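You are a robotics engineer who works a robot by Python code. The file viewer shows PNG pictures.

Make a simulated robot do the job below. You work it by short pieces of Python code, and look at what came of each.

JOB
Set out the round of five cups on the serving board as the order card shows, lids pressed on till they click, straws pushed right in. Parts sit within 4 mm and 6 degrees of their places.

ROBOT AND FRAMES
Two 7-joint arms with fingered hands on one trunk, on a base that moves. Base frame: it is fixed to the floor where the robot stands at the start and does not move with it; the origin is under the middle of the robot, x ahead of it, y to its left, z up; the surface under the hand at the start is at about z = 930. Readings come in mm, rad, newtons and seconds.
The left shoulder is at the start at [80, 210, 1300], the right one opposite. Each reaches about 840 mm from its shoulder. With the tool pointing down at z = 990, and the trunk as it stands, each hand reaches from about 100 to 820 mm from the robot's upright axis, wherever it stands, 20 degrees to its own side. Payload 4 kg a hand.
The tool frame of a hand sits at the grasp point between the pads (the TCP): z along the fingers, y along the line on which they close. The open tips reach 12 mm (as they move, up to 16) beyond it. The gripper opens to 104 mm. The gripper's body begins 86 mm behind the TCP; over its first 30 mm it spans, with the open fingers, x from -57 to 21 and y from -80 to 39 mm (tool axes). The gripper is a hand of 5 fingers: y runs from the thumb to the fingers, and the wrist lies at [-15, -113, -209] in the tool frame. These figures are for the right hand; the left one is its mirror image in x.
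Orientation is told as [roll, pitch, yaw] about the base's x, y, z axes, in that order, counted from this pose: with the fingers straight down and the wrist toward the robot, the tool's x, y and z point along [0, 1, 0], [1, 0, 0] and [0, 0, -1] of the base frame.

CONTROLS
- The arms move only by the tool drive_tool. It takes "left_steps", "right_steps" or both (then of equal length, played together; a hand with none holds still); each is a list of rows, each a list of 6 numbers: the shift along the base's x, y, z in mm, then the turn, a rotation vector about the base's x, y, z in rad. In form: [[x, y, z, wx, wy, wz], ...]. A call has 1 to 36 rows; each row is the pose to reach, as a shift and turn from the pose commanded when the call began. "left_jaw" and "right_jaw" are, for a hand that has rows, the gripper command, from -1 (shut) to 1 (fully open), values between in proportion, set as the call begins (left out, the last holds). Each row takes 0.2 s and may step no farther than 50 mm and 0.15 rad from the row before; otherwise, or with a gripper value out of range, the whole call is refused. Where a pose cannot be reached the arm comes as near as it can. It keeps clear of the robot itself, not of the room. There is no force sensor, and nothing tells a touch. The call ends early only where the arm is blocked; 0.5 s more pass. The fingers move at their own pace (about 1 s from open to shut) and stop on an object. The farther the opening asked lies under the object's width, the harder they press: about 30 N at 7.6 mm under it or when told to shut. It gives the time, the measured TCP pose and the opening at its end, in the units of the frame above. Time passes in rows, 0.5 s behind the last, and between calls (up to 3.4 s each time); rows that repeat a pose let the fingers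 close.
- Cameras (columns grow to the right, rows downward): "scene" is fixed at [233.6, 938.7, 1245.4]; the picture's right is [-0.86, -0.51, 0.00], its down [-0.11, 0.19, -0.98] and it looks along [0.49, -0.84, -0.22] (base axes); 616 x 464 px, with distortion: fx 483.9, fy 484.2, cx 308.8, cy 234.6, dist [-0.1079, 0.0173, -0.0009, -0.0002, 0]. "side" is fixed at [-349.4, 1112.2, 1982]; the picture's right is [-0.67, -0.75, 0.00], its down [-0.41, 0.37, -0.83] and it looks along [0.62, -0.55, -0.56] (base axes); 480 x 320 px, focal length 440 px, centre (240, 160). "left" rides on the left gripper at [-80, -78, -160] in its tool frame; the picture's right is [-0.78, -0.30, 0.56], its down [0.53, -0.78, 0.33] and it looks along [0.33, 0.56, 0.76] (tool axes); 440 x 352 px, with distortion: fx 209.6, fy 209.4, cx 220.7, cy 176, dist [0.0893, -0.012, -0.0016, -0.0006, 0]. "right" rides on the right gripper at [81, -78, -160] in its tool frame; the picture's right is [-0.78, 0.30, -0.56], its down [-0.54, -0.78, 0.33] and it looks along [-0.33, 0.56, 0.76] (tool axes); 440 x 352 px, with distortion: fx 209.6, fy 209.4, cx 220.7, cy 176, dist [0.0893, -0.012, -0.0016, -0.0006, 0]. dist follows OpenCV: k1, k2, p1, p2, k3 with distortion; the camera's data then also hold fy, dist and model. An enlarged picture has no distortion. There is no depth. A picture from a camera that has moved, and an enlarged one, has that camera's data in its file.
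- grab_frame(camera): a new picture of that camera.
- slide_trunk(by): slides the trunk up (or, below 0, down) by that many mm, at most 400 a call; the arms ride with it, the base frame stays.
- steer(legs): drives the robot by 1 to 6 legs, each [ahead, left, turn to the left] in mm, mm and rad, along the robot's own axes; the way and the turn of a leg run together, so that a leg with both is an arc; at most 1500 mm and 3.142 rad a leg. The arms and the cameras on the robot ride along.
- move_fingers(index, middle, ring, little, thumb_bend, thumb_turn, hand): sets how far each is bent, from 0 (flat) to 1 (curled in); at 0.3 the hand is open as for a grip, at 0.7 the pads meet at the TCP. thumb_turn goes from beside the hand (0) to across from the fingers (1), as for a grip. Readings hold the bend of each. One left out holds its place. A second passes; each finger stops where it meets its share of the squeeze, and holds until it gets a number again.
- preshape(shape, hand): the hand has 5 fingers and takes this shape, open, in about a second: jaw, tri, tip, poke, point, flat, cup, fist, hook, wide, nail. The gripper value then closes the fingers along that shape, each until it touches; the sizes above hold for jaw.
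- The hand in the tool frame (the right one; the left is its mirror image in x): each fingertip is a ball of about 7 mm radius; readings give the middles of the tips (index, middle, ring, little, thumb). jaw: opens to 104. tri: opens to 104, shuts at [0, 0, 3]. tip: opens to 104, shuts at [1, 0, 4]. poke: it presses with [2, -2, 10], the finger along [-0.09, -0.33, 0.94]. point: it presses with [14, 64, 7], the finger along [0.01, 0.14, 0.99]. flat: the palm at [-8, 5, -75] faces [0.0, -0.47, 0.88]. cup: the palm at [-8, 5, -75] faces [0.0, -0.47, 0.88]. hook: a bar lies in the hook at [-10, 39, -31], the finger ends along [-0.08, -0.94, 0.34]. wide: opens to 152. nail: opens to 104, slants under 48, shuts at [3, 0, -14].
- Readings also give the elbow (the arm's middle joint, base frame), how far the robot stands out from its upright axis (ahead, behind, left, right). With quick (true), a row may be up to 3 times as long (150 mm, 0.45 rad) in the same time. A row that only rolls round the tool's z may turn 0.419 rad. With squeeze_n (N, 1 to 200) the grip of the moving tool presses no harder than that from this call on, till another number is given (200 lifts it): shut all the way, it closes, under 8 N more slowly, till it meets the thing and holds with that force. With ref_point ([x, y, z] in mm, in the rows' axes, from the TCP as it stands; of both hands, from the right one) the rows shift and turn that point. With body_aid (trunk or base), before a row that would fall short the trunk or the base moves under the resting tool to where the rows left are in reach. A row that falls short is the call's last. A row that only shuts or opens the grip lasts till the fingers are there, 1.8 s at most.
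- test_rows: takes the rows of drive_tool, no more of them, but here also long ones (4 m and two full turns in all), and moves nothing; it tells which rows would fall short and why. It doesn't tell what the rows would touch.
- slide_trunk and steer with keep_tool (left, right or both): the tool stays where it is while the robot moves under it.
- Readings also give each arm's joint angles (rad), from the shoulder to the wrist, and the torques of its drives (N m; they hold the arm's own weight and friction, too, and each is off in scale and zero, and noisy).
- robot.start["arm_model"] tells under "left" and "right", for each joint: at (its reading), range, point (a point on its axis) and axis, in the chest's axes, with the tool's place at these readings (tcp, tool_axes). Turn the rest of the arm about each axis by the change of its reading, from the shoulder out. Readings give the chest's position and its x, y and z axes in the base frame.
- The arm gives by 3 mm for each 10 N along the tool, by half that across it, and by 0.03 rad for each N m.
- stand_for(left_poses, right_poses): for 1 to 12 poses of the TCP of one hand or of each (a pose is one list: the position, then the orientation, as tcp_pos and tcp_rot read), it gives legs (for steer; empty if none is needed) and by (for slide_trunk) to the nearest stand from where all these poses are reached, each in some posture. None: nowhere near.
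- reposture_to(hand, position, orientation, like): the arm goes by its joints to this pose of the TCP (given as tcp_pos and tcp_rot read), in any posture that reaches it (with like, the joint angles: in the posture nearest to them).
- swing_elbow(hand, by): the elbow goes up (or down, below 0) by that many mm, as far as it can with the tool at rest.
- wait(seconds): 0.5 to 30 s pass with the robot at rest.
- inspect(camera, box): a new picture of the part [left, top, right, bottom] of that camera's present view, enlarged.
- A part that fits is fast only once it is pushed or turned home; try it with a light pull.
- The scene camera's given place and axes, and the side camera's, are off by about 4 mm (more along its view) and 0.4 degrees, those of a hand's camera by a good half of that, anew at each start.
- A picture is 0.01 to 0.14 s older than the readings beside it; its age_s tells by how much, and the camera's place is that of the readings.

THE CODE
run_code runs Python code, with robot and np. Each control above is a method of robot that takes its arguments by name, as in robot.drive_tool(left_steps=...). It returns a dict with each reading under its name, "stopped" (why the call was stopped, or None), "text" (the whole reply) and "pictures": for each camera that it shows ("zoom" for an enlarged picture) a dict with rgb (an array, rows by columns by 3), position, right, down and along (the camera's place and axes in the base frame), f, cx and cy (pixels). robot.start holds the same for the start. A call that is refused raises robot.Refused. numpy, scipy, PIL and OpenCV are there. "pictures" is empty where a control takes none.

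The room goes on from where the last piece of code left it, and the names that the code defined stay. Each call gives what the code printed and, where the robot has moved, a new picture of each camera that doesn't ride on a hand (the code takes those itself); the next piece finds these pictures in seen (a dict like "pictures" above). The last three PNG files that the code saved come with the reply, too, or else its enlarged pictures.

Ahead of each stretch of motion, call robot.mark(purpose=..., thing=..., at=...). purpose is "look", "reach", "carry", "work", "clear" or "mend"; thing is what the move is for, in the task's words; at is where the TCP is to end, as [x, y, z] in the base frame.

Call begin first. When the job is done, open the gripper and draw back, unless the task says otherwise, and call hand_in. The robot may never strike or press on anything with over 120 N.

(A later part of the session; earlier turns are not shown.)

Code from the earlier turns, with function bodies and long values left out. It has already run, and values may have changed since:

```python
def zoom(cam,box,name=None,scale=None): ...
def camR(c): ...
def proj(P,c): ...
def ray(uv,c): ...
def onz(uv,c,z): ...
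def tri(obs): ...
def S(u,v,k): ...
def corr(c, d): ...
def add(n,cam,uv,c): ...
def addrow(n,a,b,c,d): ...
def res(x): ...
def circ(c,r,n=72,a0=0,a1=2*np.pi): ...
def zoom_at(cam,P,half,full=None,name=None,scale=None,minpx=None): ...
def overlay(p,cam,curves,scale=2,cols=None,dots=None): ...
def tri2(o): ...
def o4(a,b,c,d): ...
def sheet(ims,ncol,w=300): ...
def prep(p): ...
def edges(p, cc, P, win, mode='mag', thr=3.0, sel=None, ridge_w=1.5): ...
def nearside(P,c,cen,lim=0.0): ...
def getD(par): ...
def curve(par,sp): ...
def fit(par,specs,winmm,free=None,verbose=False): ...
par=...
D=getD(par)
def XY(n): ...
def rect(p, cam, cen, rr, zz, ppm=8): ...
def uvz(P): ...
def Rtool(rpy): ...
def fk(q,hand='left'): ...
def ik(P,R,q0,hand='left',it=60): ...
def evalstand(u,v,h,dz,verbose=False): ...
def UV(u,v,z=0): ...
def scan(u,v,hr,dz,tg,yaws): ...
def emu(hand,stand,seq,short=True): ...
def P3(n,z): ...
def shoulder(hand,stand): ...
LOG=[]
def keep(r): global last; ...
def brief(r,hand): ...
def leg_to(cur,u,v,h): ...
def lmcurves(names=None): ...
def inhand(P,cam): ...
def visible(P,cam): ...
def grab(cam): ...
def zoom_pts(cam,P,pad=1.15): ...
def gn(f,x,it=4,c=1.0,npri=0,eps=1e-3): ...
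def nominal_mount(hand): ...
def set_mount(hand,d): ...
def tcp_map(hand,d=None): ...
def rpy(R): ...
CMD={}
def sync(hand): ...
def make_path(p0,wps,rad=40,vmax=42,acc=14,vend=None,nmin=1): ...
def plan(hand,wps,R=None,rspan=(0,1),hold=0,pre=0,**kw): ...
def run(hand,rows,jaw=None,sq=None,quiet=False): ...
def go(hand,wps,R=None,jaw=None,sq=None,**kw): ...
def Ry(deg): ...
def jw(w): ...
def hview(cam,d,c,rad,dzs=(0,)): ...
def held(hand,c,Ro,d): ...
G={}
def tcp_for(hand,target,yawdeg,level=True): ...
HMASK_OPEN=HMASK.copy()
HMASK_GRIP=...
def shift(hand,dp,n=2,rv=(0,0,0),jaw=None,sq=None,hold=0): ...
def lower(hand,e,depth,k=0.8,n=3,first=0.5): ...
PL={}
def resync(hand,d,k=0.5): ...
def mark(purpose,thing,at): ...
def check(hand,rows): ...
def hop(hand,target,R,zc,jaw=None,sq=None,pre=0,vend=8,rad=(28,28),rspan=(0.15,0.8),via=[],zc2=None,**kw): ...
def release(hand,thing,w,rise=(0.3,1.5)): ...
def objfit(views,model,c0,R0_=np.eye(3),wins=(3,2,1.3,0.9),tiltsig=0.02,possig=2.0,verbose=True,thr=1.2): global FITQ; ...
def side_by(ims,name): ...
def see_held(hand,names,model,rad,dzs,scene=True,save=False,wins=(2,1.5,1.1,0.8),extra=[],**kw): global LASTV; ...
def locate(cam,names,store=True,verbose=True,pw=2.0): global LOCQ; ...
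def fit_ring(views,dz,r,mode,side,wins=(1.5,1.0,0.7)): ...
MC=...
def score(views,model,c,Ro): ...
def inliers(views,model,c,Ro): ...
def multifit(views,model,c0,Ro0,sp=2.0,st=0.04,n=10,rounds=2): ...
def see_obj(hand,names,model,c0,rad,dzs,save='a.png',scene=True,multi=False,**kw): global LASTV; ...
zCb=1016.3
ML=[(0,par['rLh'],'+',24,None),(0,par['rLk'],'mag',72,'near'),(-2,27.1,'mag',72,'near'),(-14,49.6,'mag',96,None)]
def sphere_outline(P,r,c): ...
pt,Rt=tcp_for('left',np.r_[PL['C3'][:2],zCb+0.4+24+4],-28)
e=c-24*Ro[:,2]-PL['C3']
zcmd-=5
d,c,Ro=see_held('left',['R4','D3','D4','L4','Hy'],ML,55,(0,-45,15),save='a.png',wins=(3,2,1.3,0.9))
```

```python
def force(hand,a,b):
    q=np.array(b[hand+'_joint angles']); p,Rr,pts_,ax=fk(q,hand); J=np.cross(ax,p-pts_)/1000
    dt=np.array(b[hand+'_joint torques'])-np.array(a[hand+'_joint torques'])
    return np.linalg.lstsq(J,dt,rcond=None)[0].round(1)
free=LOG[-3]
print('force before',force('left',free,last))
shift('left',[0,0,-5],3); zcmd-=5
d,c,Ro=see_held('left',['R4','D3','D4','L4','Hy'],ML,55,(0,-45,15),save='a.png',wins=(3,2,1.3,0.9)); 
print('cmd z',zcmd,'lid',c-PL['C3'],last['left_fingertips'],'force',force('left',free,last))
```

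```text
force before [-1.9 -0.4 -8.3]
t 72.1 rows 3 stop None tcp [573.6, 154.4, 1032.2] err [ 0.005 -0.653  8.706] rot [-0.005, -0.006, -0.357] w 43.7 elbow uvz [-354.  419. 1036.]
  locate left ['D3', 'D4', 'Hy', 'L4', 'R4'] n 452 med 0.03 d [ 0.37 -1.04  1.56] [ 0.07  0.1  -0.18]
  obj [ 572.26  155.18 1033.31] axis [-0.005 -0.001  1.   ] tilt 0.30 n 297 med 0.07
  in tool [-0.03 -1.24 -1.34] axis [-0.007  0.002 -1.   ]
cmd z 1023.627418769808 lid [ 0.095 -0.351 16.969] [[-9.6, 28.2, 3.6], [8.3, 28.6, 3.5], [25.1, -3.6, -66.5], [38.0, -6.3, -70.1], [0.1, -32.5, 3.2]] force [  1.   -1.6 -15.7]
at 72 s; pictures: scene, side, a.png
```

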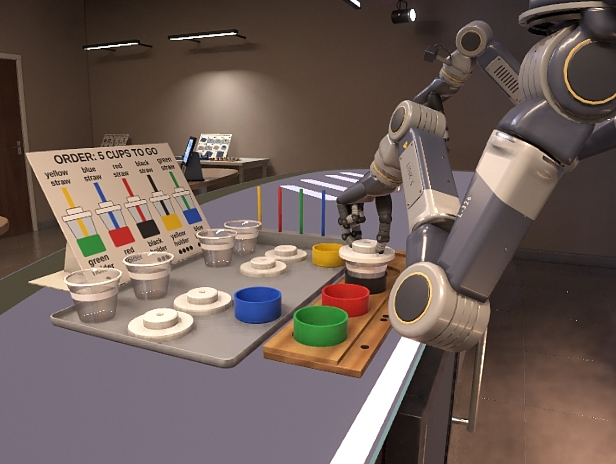

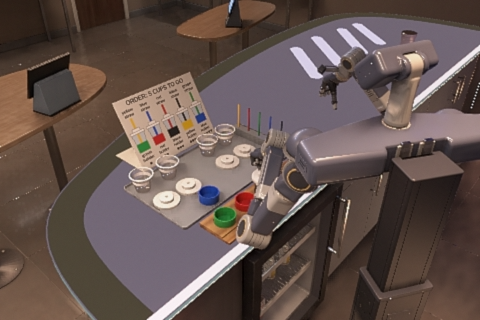

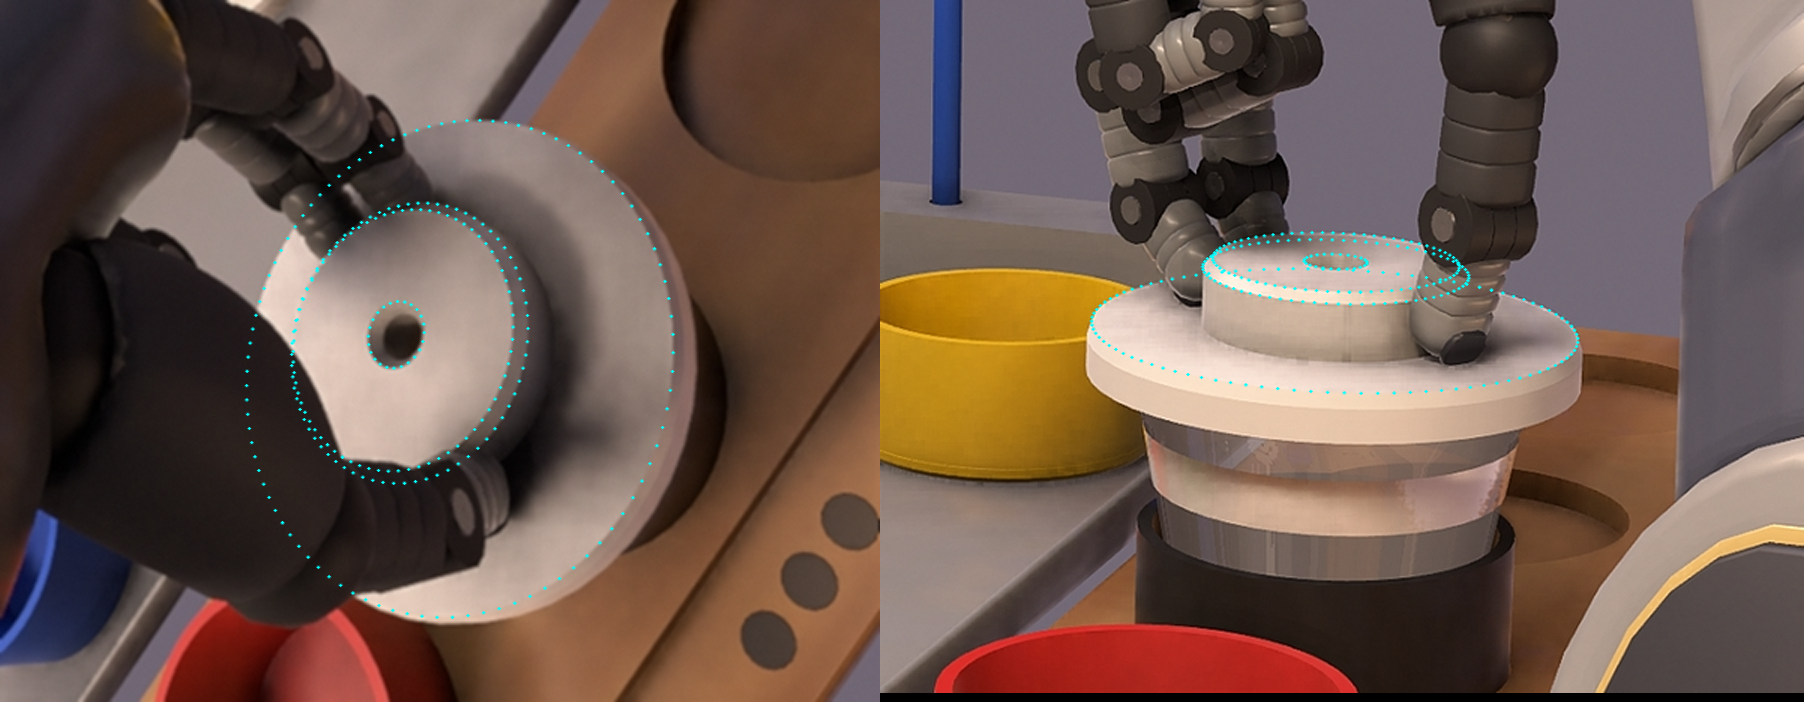

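```python
MB=[(-17.67,38.8,'mag',96,'near'),(-29.7,36.7,'mag',96,'near')]
def band_z(c0,vs=None):
    if vs is None: grab('scene'); vs=hview('scene',D['scene'],c0,55,(20,-50))
    best=None
    for z0 in (-1,1,3,5):
        z=z0
        for w in (1.5,1,0.7):
            ms=[]
            for dz,r,mode,n,side in MB:
                C=circ(c0+[0,0,dz+z],r,n); sel=nearside(C,vs,C.mean(0),0.75); ppm=vs['f']/((C.mean(0)-vs['position'])@camR(vs)[2])
                i,M,N=edges(vs,vs,C,w*ppm,'-' if dz<-20 else '+',2,sel); 
                if len(i): ms.append((dz,r,n,i,M,N,ppm))
            if not ms: break
            f=lambda x: np.concatenate([np.sum((proj(circ(c0+[0,0,dz+x[0]],r,n)[i],vs)-M)*N,1)/ppm/0.3 for dz,r,n,i,M,N,ppm in ms])
            x,rr=gn(f,[z],3); z=x[0]
        if ms:
            s_=np.exp(-0.5*rr**2).sum()
            if best is None or s_>best[0]: best=(round(s_,1),round(z,2))
    return best
print('band now',band_z(PL['C3'],LASTV[1][0]))
shift('left',[0,0,13.5],4); zcmd+=13.5
d,c,Ro=see_held('left',['R4','D3','D4','L4','Hy'],ML,55,(0,-45,15),save='a.png',wins=(3,2,1.3,0.9)); 
print('cmd z',zcmd,'lid',c-PL['C3'],'force',force('left',free,last),'band',band_z(PL['C3'],LASTV[1][0]))
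```

```text
band now (np.float64(27.6), np.float64(-0.47))
t 73.4 rows 4 stop None tcp [573.0, 155.0, 1038.4] err [-0.595 -0.053  1.406] rot [-0.005, 0.003, -0.357] w 43.4 elbow uvz [-353.  427. 1037.]
  locate left ['D3', 'D4', 'Hy', 'L4', 'R4'] n 451 med 0.03 d [ 1.13 -0.91  2.86] [ 0.09  0.1  -0.13]
  obj [ 572.15  154.85 1038.47] axis [0.006 0.004 1.   ] tilt 0.44 n 295 med 0.07
  in tool [-0.06 -1.03 -0.95] axis [ 0.002  0.004 -1.   ]
cmd z 1037.127418769808 lid [-0.019 -0.68  22.128] force [ 0.1 -0.7  0.5] band (np.float64(27.8), np.float64(4.78))
at 73 s; pictures: scene, side, a.png
```

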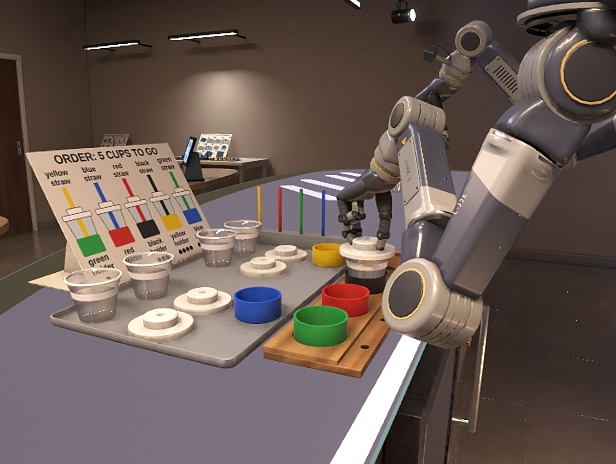

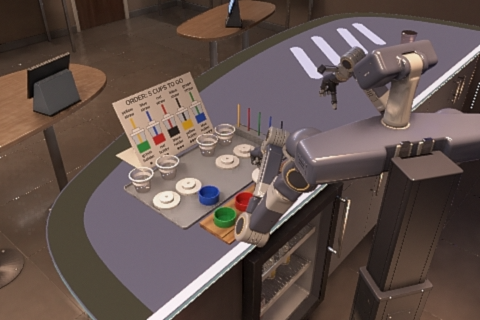

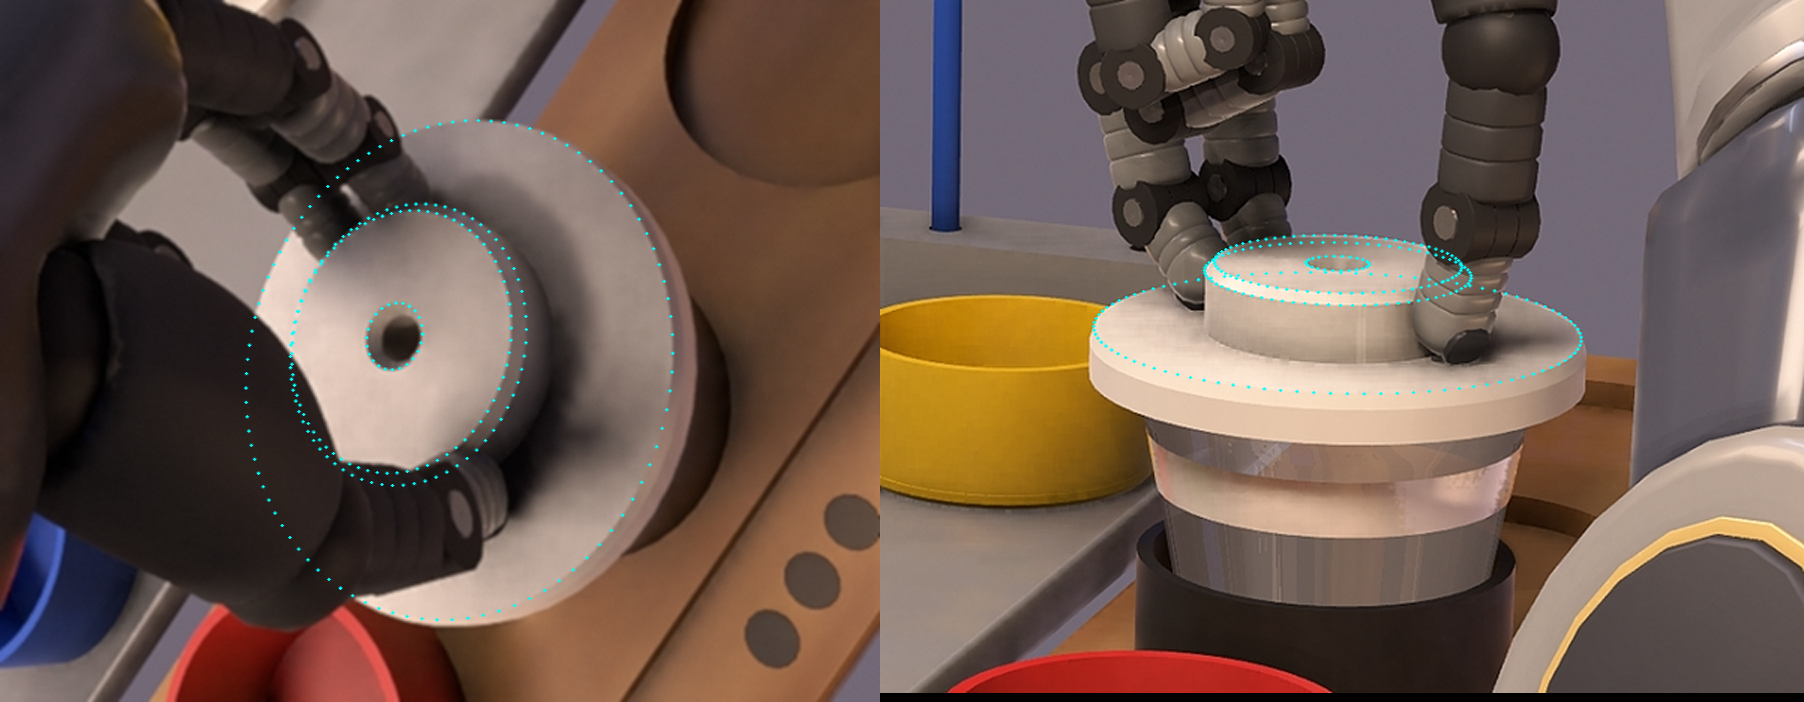

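```python
shift('left',[1.0,0.1,-5.0],2)
d,c,Ro=see_held('left',['R4','D3','D4','L4','Hy'],ML,55,(0,-45,15),save='a.png',wins=(2,1.3,0.9)); resync('left',d,0.5)
print('lid',c-P3('R3',zCb)); assert c[2]-zCb<18.3
PL['L3']=c.copy()
r=release('left','lid in place 3',104,rise=(0.5,2.5)); print(r['left_fingertips'])
R=Ry(-4); pt=P3('C2',999.5)-R@np.array([0.5,1.5,0])
mark('reach','cup for place 2',pt)
hop('left',pt+[0,0,21],R,1062,rad=(20,25),rspan=(0.15,0.8),zc2=1050)
HMASK=HMASK_OPEN
d,c,Ro=see_obj('left',['L2','L4','Hb','C4'],MC,P3('C2',par['zC']),50,(0,-72,25),save='b.png'); print(c-P3('C2',par['zC']))
p,R_=tcp_map('left',d); print('cup in tool',R_.T@(c-p)); resync('left',d,0.6)
```

```text
t 74.0 rows 2 stop None tcp [574.0, 154.7, 1032.9] err [-0.595 -0.453  0.906] rot [-0.006, 0.001, -0.357] w 43.4 elbow uvz [-351.  422. 1036.]
  locate left ['D3', 'D4', 'Hy', 'L4', 'R4'] n 451 med 0.03 d [-0.01 -0.55  3.75] [ 0.06  0.05 -0.16]
  obj [ 573.61  154.09 1033.79] axis [ 0.004 -0.001  1.   ] tilt 0.21 n 300 med 0.06
  in tool [-0.11 -1.04 -0.98] axis [-0.005  0.004 -1.   ]
  map tcp [ 574.62  153.82 1032.81] rpy deg [ -0.28  -0.   -20.43] off cmd [ 0.02 -1.34  0.82] [-0.01 -0.1   0.13]
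lid [-0.151 -1.054 17.491]
[[-8.8, 57.9, 2.9], [9.1, 59.7, 3.5], [25.5, -7.1, -55.8], [36.4, -8.1, -61.9], [0.0, -60.4, 1.6]]
t 80.0 rows 15 stop None tcp [908.6, 363.1, 1022.1] err [-1.644 -0.06   1.6  ] rot [0.004, 0.002, 0.056] w 102.7 elbow uvz [-357.  555. 1165.]
  locate left ['L2'] n 26 med 0.08 d [-0.71 -1.7   3.33] [ 0.13  0.11 -0.11]
  obj [ 911.44  363.83 1004.34] axis [0.    0.001 1.   ] tilt 0.04 n 361 med 0.08
[-0.271  0.083  0.134]
cup in tool [-0.538  1.608 16.843]
  map tcp [ 909.81  364.17 1021.19] rpy deg [0.36 0.01 3.26] off cmd [-0.43  1.01  0.69] [ 0.36  0.03 -0.15]
at 80 s; pictures: scene, side, a.png, b.png
```

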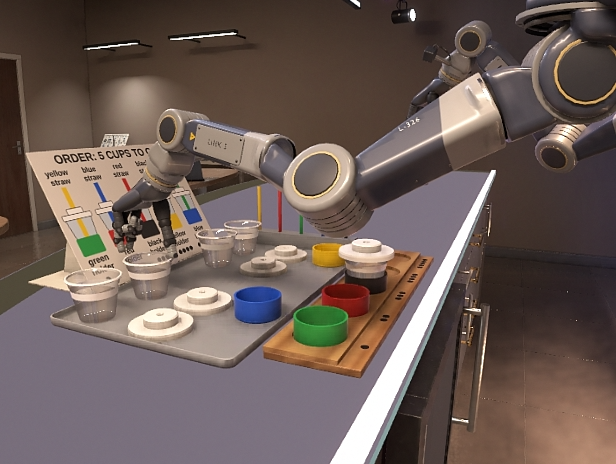

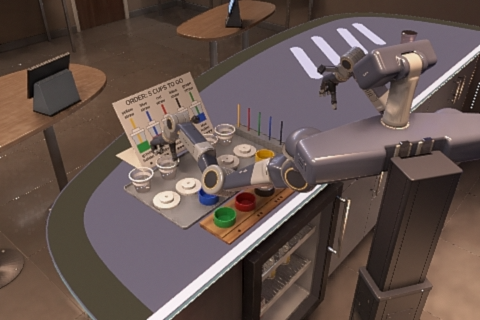

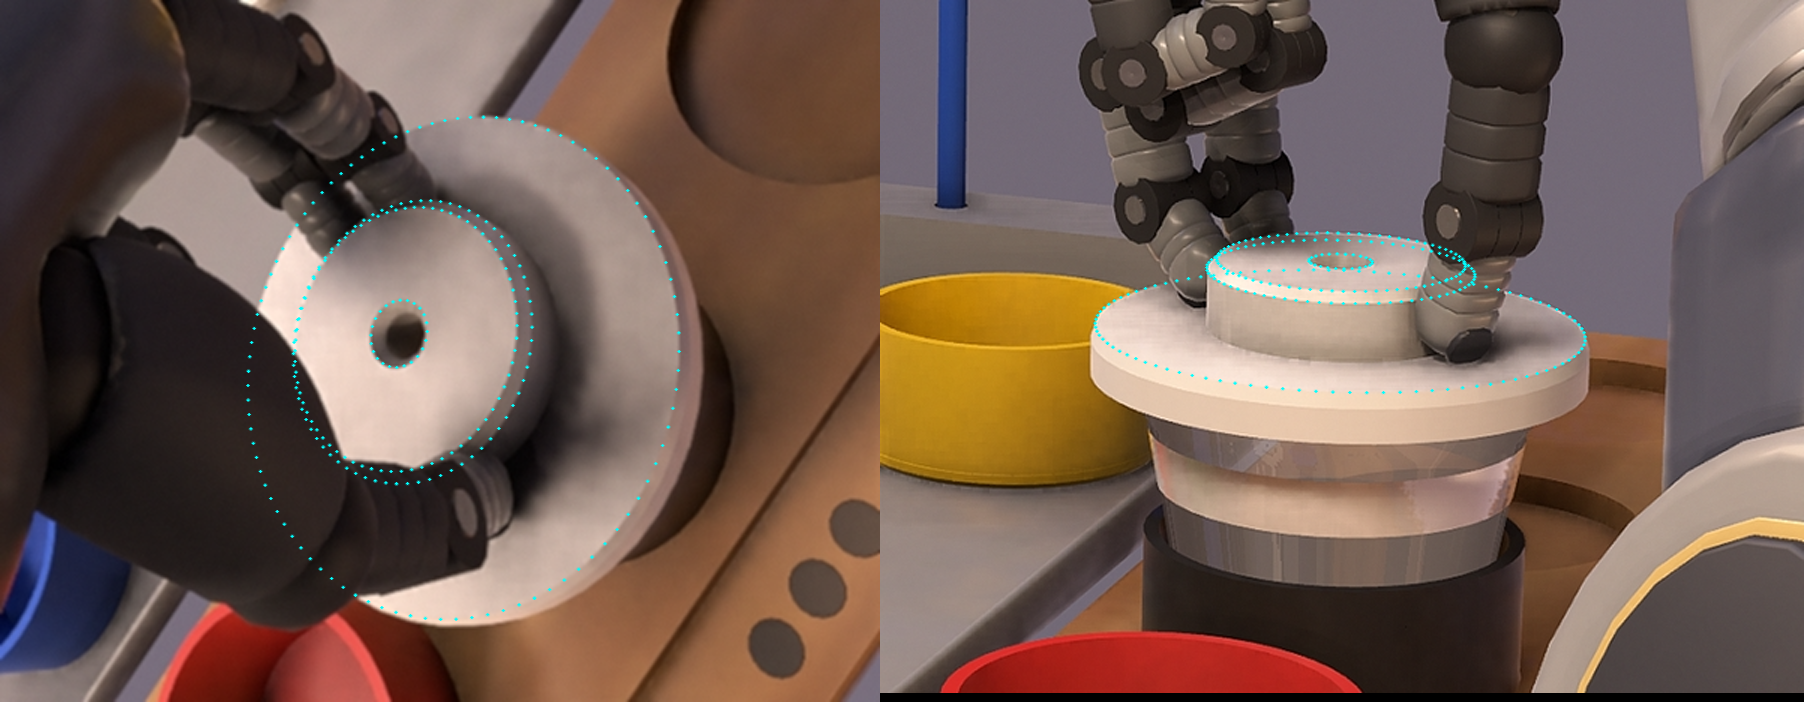

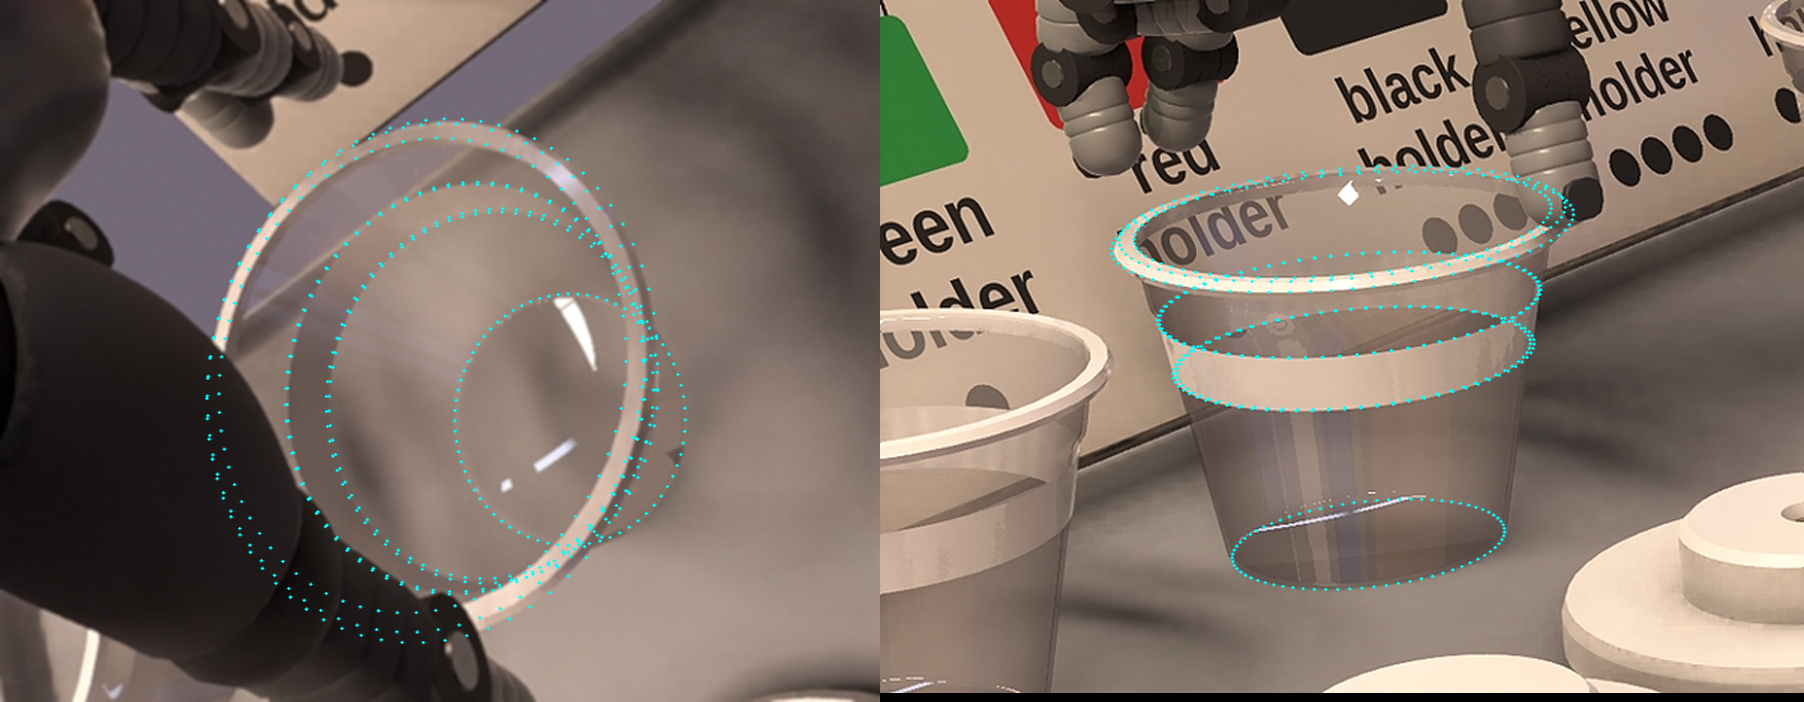

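```python
R=Ry(-4); pt=P3('C2',998.0)-R@np.array([0.3,1.3,0])
go('left',[pt],R,acc=8,rspan=(0,0.6))
r=run('left',[[0.]*6],jaw=-1,sq=4); print(r['left_fingertips'])
HMASK=HMASK_GRIP
G['left']=(np.array([0.3,1.5,-6.2]),np.array([0,0,-1.]))
d,c,Ro=see_held('left',['L2','C4'],MC,50,(0,-72,15),save='a.png'); print('moved',c-P3('C2',par['zC']))
assert r['left_gripper_width']<92
pt,Rt=tcp_for('left',np.r_[PL['H2'][:2],zCb+37],-22,level=False)
mark('carry','cup for place 2',pt-[0,0,37])
p0=CMD['left'][0]
rows=plan('left',[[p0[0],p0[1],1056],[pt[0],pt[1],1058],pt],Rt,rspan=(0.15,0.85),rad=[32,10],vend=8,acc=11,vmax=40); check('left',rows); r=run('left',rows); print(r['left_fingertips'])
d,c,Ro=see_held('left',['R4','D2','D3','L4','Hb','L2'],MC,50,(0,-80,15),save='b.png',wins=(3,2,1.5,1)); resync('left',d)
print('err',c-np.r_[PL['H2'][:2],zCb],'bottom',c-71.6*Ro[:,2]-PL['H2'])
```

```text
t 81.2 rows 4 stop None tcp [908.8, 363.1, 998.6] err [-1.632 -0.271  0.6  ] rot [-0.005, -0.003, 0.055] w 102.7 elbow uvz [-355.  550. 1156.]
t 82.3 rows 1 stop None tcp [908.8, 363.2, 998.6] err [-1.632 -0.171  0.6  ] rot [-0.005, -0.003, 0.055] w 87.1 elbow uvz [-354.  548. 1157.]
[[-8.7, 50.8, 4.2], [8.9, 45.5, 4.7], [24.9, -7.1, -54.6], [36.4, -8.1, -61.9], [0.2, -53.7, 3.0]]
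numpy/_core/fromnumeric.py:3860: RuntimeWarning: Mean of empty slice.
  return _methods._mean(a, axis=axis, dtype=dtype,
numpy/_core/_methods.py:144: RuntimeWarning: invalid value encountered in scalar divide
  ret = ret.dtype.type(ret / rcount)
  locate left [] n 6 med nan d [ 0.41 -0.95  2.69] [ 0.08  0.15 -0.13]
  obj [ 909.95  363.47 1004.24] axis [-0.004 -0.004  1.   ] tilt 0.32 n 364 med 0.15
  in tool [ 0.27  1.62 -5.63] axis [-0.006 -0.002 -1.   ]
moved [-1.761 -0.276  0.027]
t 86.3 rows 15 stop None tcp [558.1, 264.9, 1049.2] err [-0.275 -1.495  1.532] rot [-0.004, -0.001, -0.255] w 84.3 elbow uvz [-370.  356. 1015.]
[[-8.5, 49.4, 3.7], [9.5, 43.9, 4.0], [24.7, -6.4, -62.5], [36.3, -6.1, -68.1], [-0.3, -51.2, 3.5]]
  locate left ['D2', 'D3', 'L4', 'R4'] n 217 med 0.03 d [ 0.27 -0.37  2.78] [ 0.05  0.18 -0.07]
  obj [ 559.26  263.96 1055.21] axis [-0.001  0.012  1.   ] tilt 0.69 n 383 med 0.11
  in tool [-0.76  1.07 -6.62] axis [ 0.007 -0.004 -1.   ]
  map tcp [ 558.41  264.93 1048.59] rpy deg [ -0.25  -0.01 -14.56] off cmd [ 0.03 -1.46  0.92] [-0.24  0.05  0.03]
err [-0.753 -2.288 38.91 ] bottom [-0.665 -3.151  6.884]
at 86 s; pictures: scene, side, a.png, b.png
```

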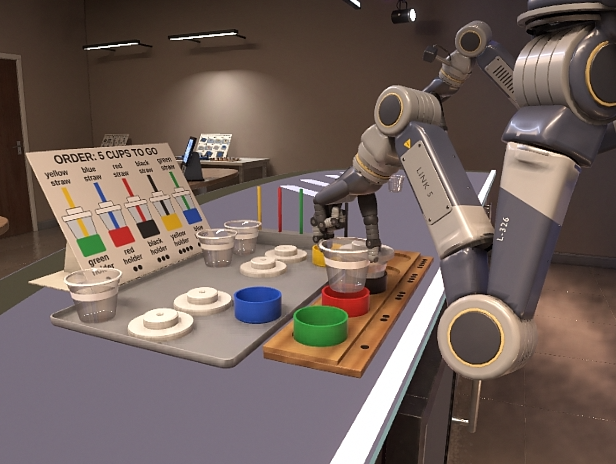

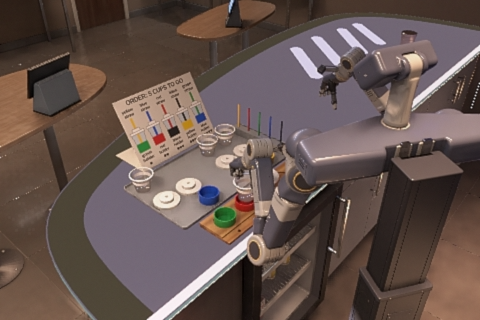

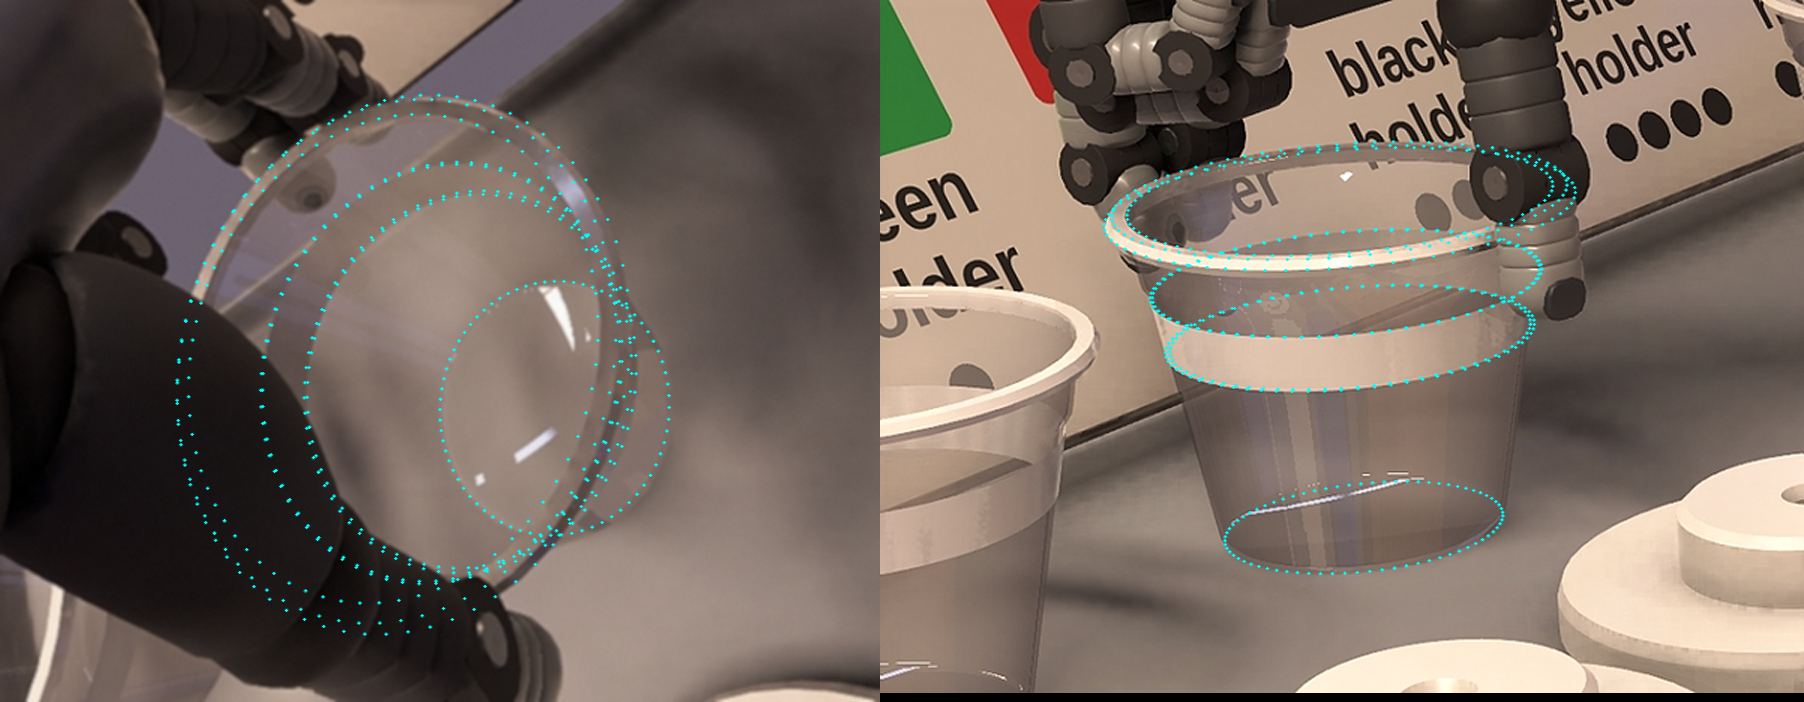

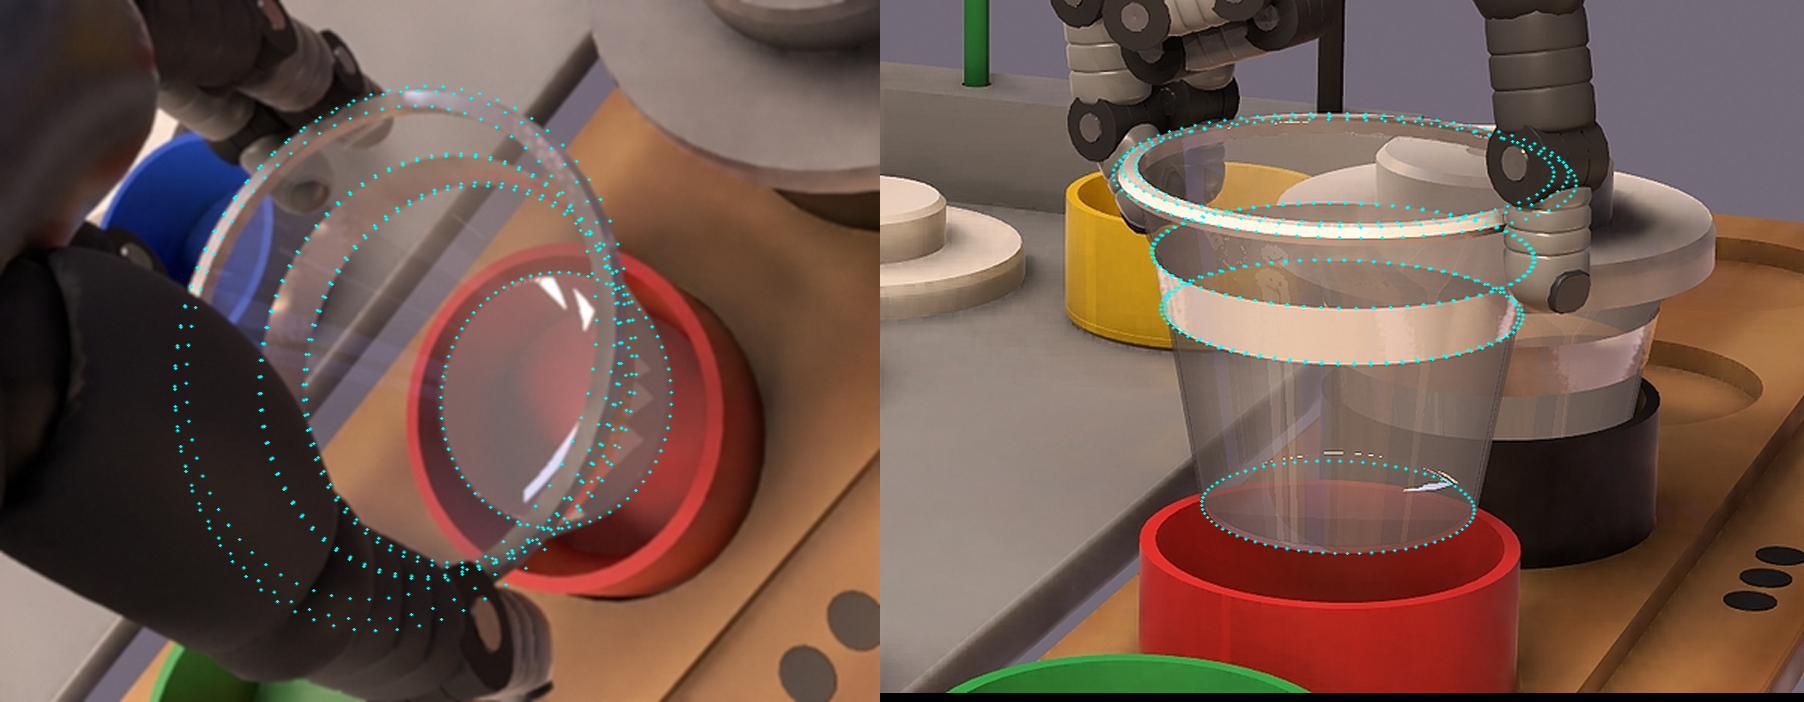

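```python
pt,Rt=tcp_for('left',np.r_[(PL['H2'][:2]+XY('R2'))/2,zCb-0.3],-22)
rows=plan('left',[pt+[0,0,25],pt],Rt,rspan=(0,0.5),rad=10,acc=7,vend=4); check('left',rows); r=run('left',rows); print(r['left_fingertips'])
d,c,Ro=see_held('left',['R4','D2','D3','L4','Hb','L2'],MC[:-1],50,(0,-40,15),save='a.png',wins=(2,1.5,1)); resync('left',d)
print('err',c-P3('R2',zCb))
```

```text
t 87.8 rows 6 stop None tcp [558.5, 267.2, 1008.9] err [-0.261 -0.248 -0.493] rot [0.005, 0.002, -0.256] w 84.3 elbow uvz [-324.  293. 1002.]
[[-8.7, 50.0, 3.9], [9.5, 43.9, 4.0], [24.7, -6.4, -62.5], [36.3, -6.1, -68.1], [-0.3, -51.2, 3.5]]
  locate left ['D2', 'D3', 'L4', 'R4'] n 202 med 0.03 d [ 1.08 -1.12  3.19] [ 0.09  0.17 -0.16]
  obj [ 558.66  266.08 1016.53] axis [ 0.003 -0.001  1.   ] tilt 0.17 n 326 med 0.11
  in tool [-0.71  1.1  -7.63] axis [ 0.007  0.002 -1.   ]
  map tcp [ 557.78  267.09 1008.9 ] rpy deg [  0.38   0.04 -14.6 ] off cmd [-0.98 -0.36 -0.5 ] [-0.07 -0.18 -0.02]
err [-0.572 -0.463  0.227]
at 88 s; pictures: scene, side, a.png
```

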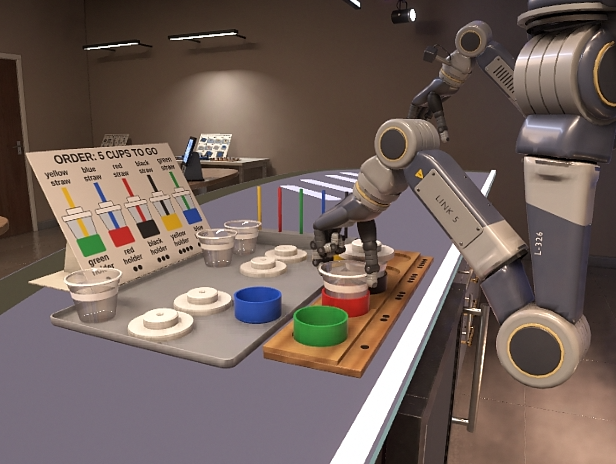

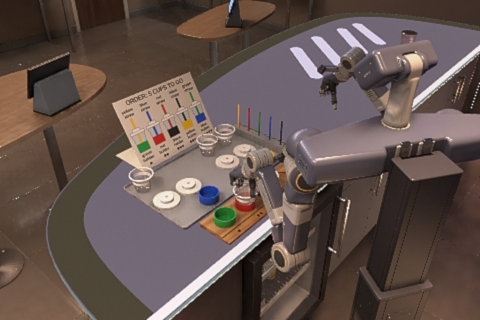

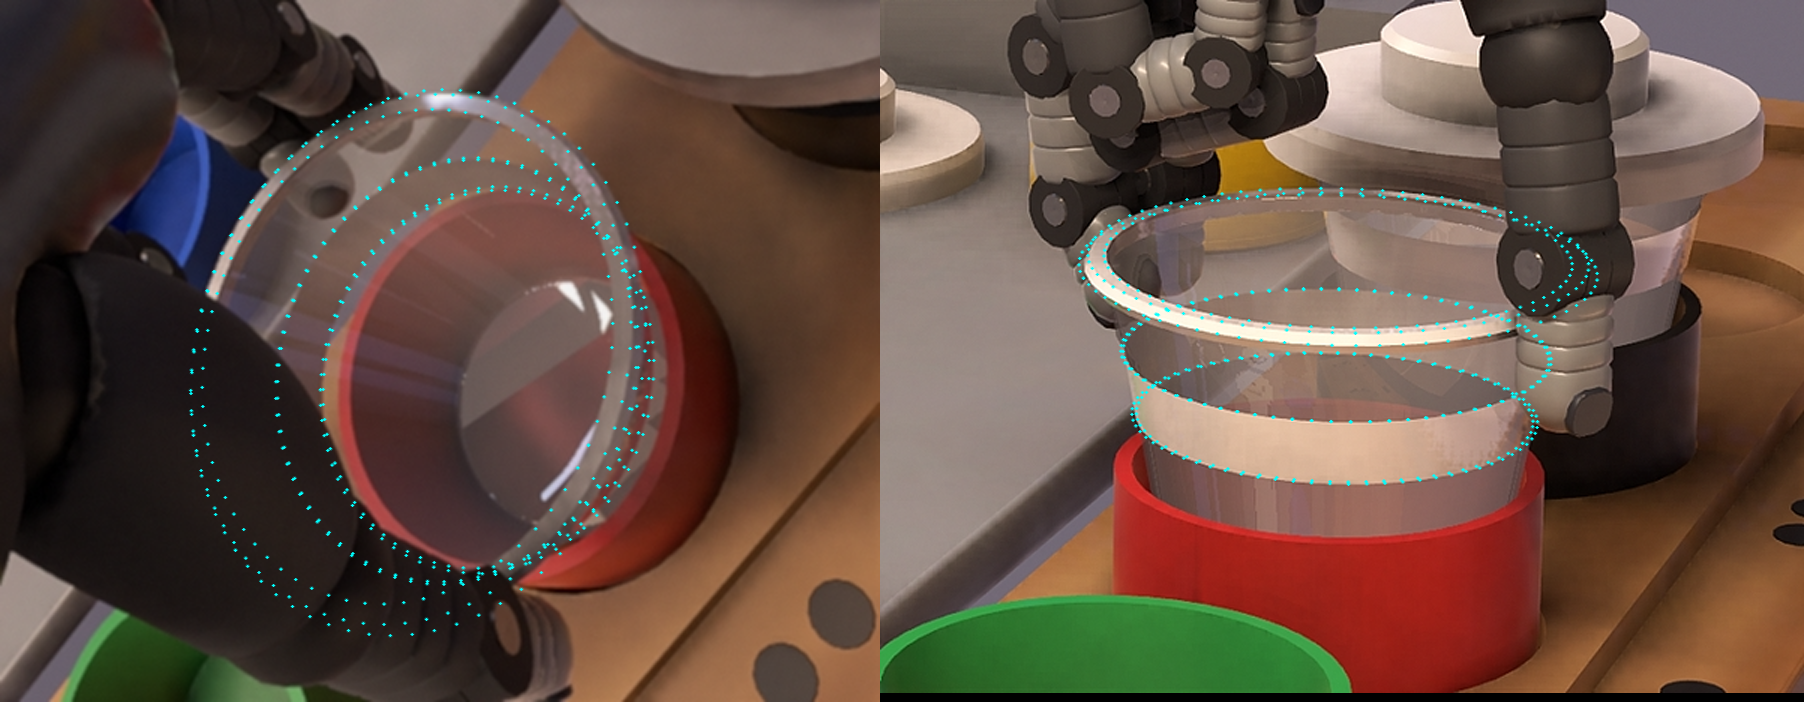

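```python
r=release('left','cup in place 2',104,rise=(0.1,0.4,3,13,26,33)); print(r['left_fingertips'])
HMASK=HMASK_OPEN
d,c,Ro=see_obj('left',['R4','D2','D3','L4','Hb','L2'],MC[:-1],c,50,(0,-40,15),save='a.png'); resync('left',d,0.3)
print('cup - recess',c-P3('R2',zCb)); assert abs(c[2]-zCb)<1 and Ro[2,2]>0.9995
PL['C2']=c.copy()
R=Ry(-6); pt=P3('L2',955.3)-R@np.array([0.3,0.3,0])
mark('reach','lid for place 2',pt)
p0=CMD['left'][0]
rows=plan('left',[[pt[0],pt[1],1046],pt],R,rspan=(0.1,0.75),rad=60,vend=7); check('left',rows); r=run('left',rows,jaw=jw(68))
HMASK=HMASK_GRIP
d,c,Ro=see_obj('left',['L4','C4','Hb'],ML,P3('L2',par['zL']),55,(0,-24,25),save='b.png')
p,R_=tcp_map('left',d); print('lid in tool',R_.T@(c-p))
```

```text
[[-9.4, 59.7, 3.1], [8.7, 58.9, 4.5], [24.8, -7.5, -55.7], [35.6, -7.9, -62.2], [0.4, -58.6, 2.4]]
  locate left ['D2', 'D3', 'L4', 'R4'] n 210 med 0.03 d [ 1.67 -0.62  3.35] [ 0.15  0.18 -0.06]
  obj [ 558.8   265.65 1016.42] axis [-0.001 -0.     1.   ] tilt 0.08 n 351 med 0.09
  map tcp [ 559.05  267.64 1042.44] rpy deg [  0.36   0.05 -14.61] off cmd [0.77 0.37 0.29] [-0.05 -0.07 -0.02]
cup - recess [-0.428 -0.885  0.121]
t 93.1 rows 12 stop None tcp [797.7, 349.9, 955.0] err [ 1.859  1.33  -0.3  ] rot [0.001, -0.002, 0.023] w 69.1 elbow uvz [-390.  460. 1067.]
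  locate left ['Hb'] n 56 med 0.05 d [ 0.78 -0.92  3.22] [ 0.09  0.17 -0.14]
  obj [796.33 348.74 956.6 ] axis [-0.003  0.002  1.   ] tilt 0.19 n 307 med 0.09
lid in tool [-1.446 -0.201 -0.664]
at 93 s; pictures: scene, side, a.png, b.png
```

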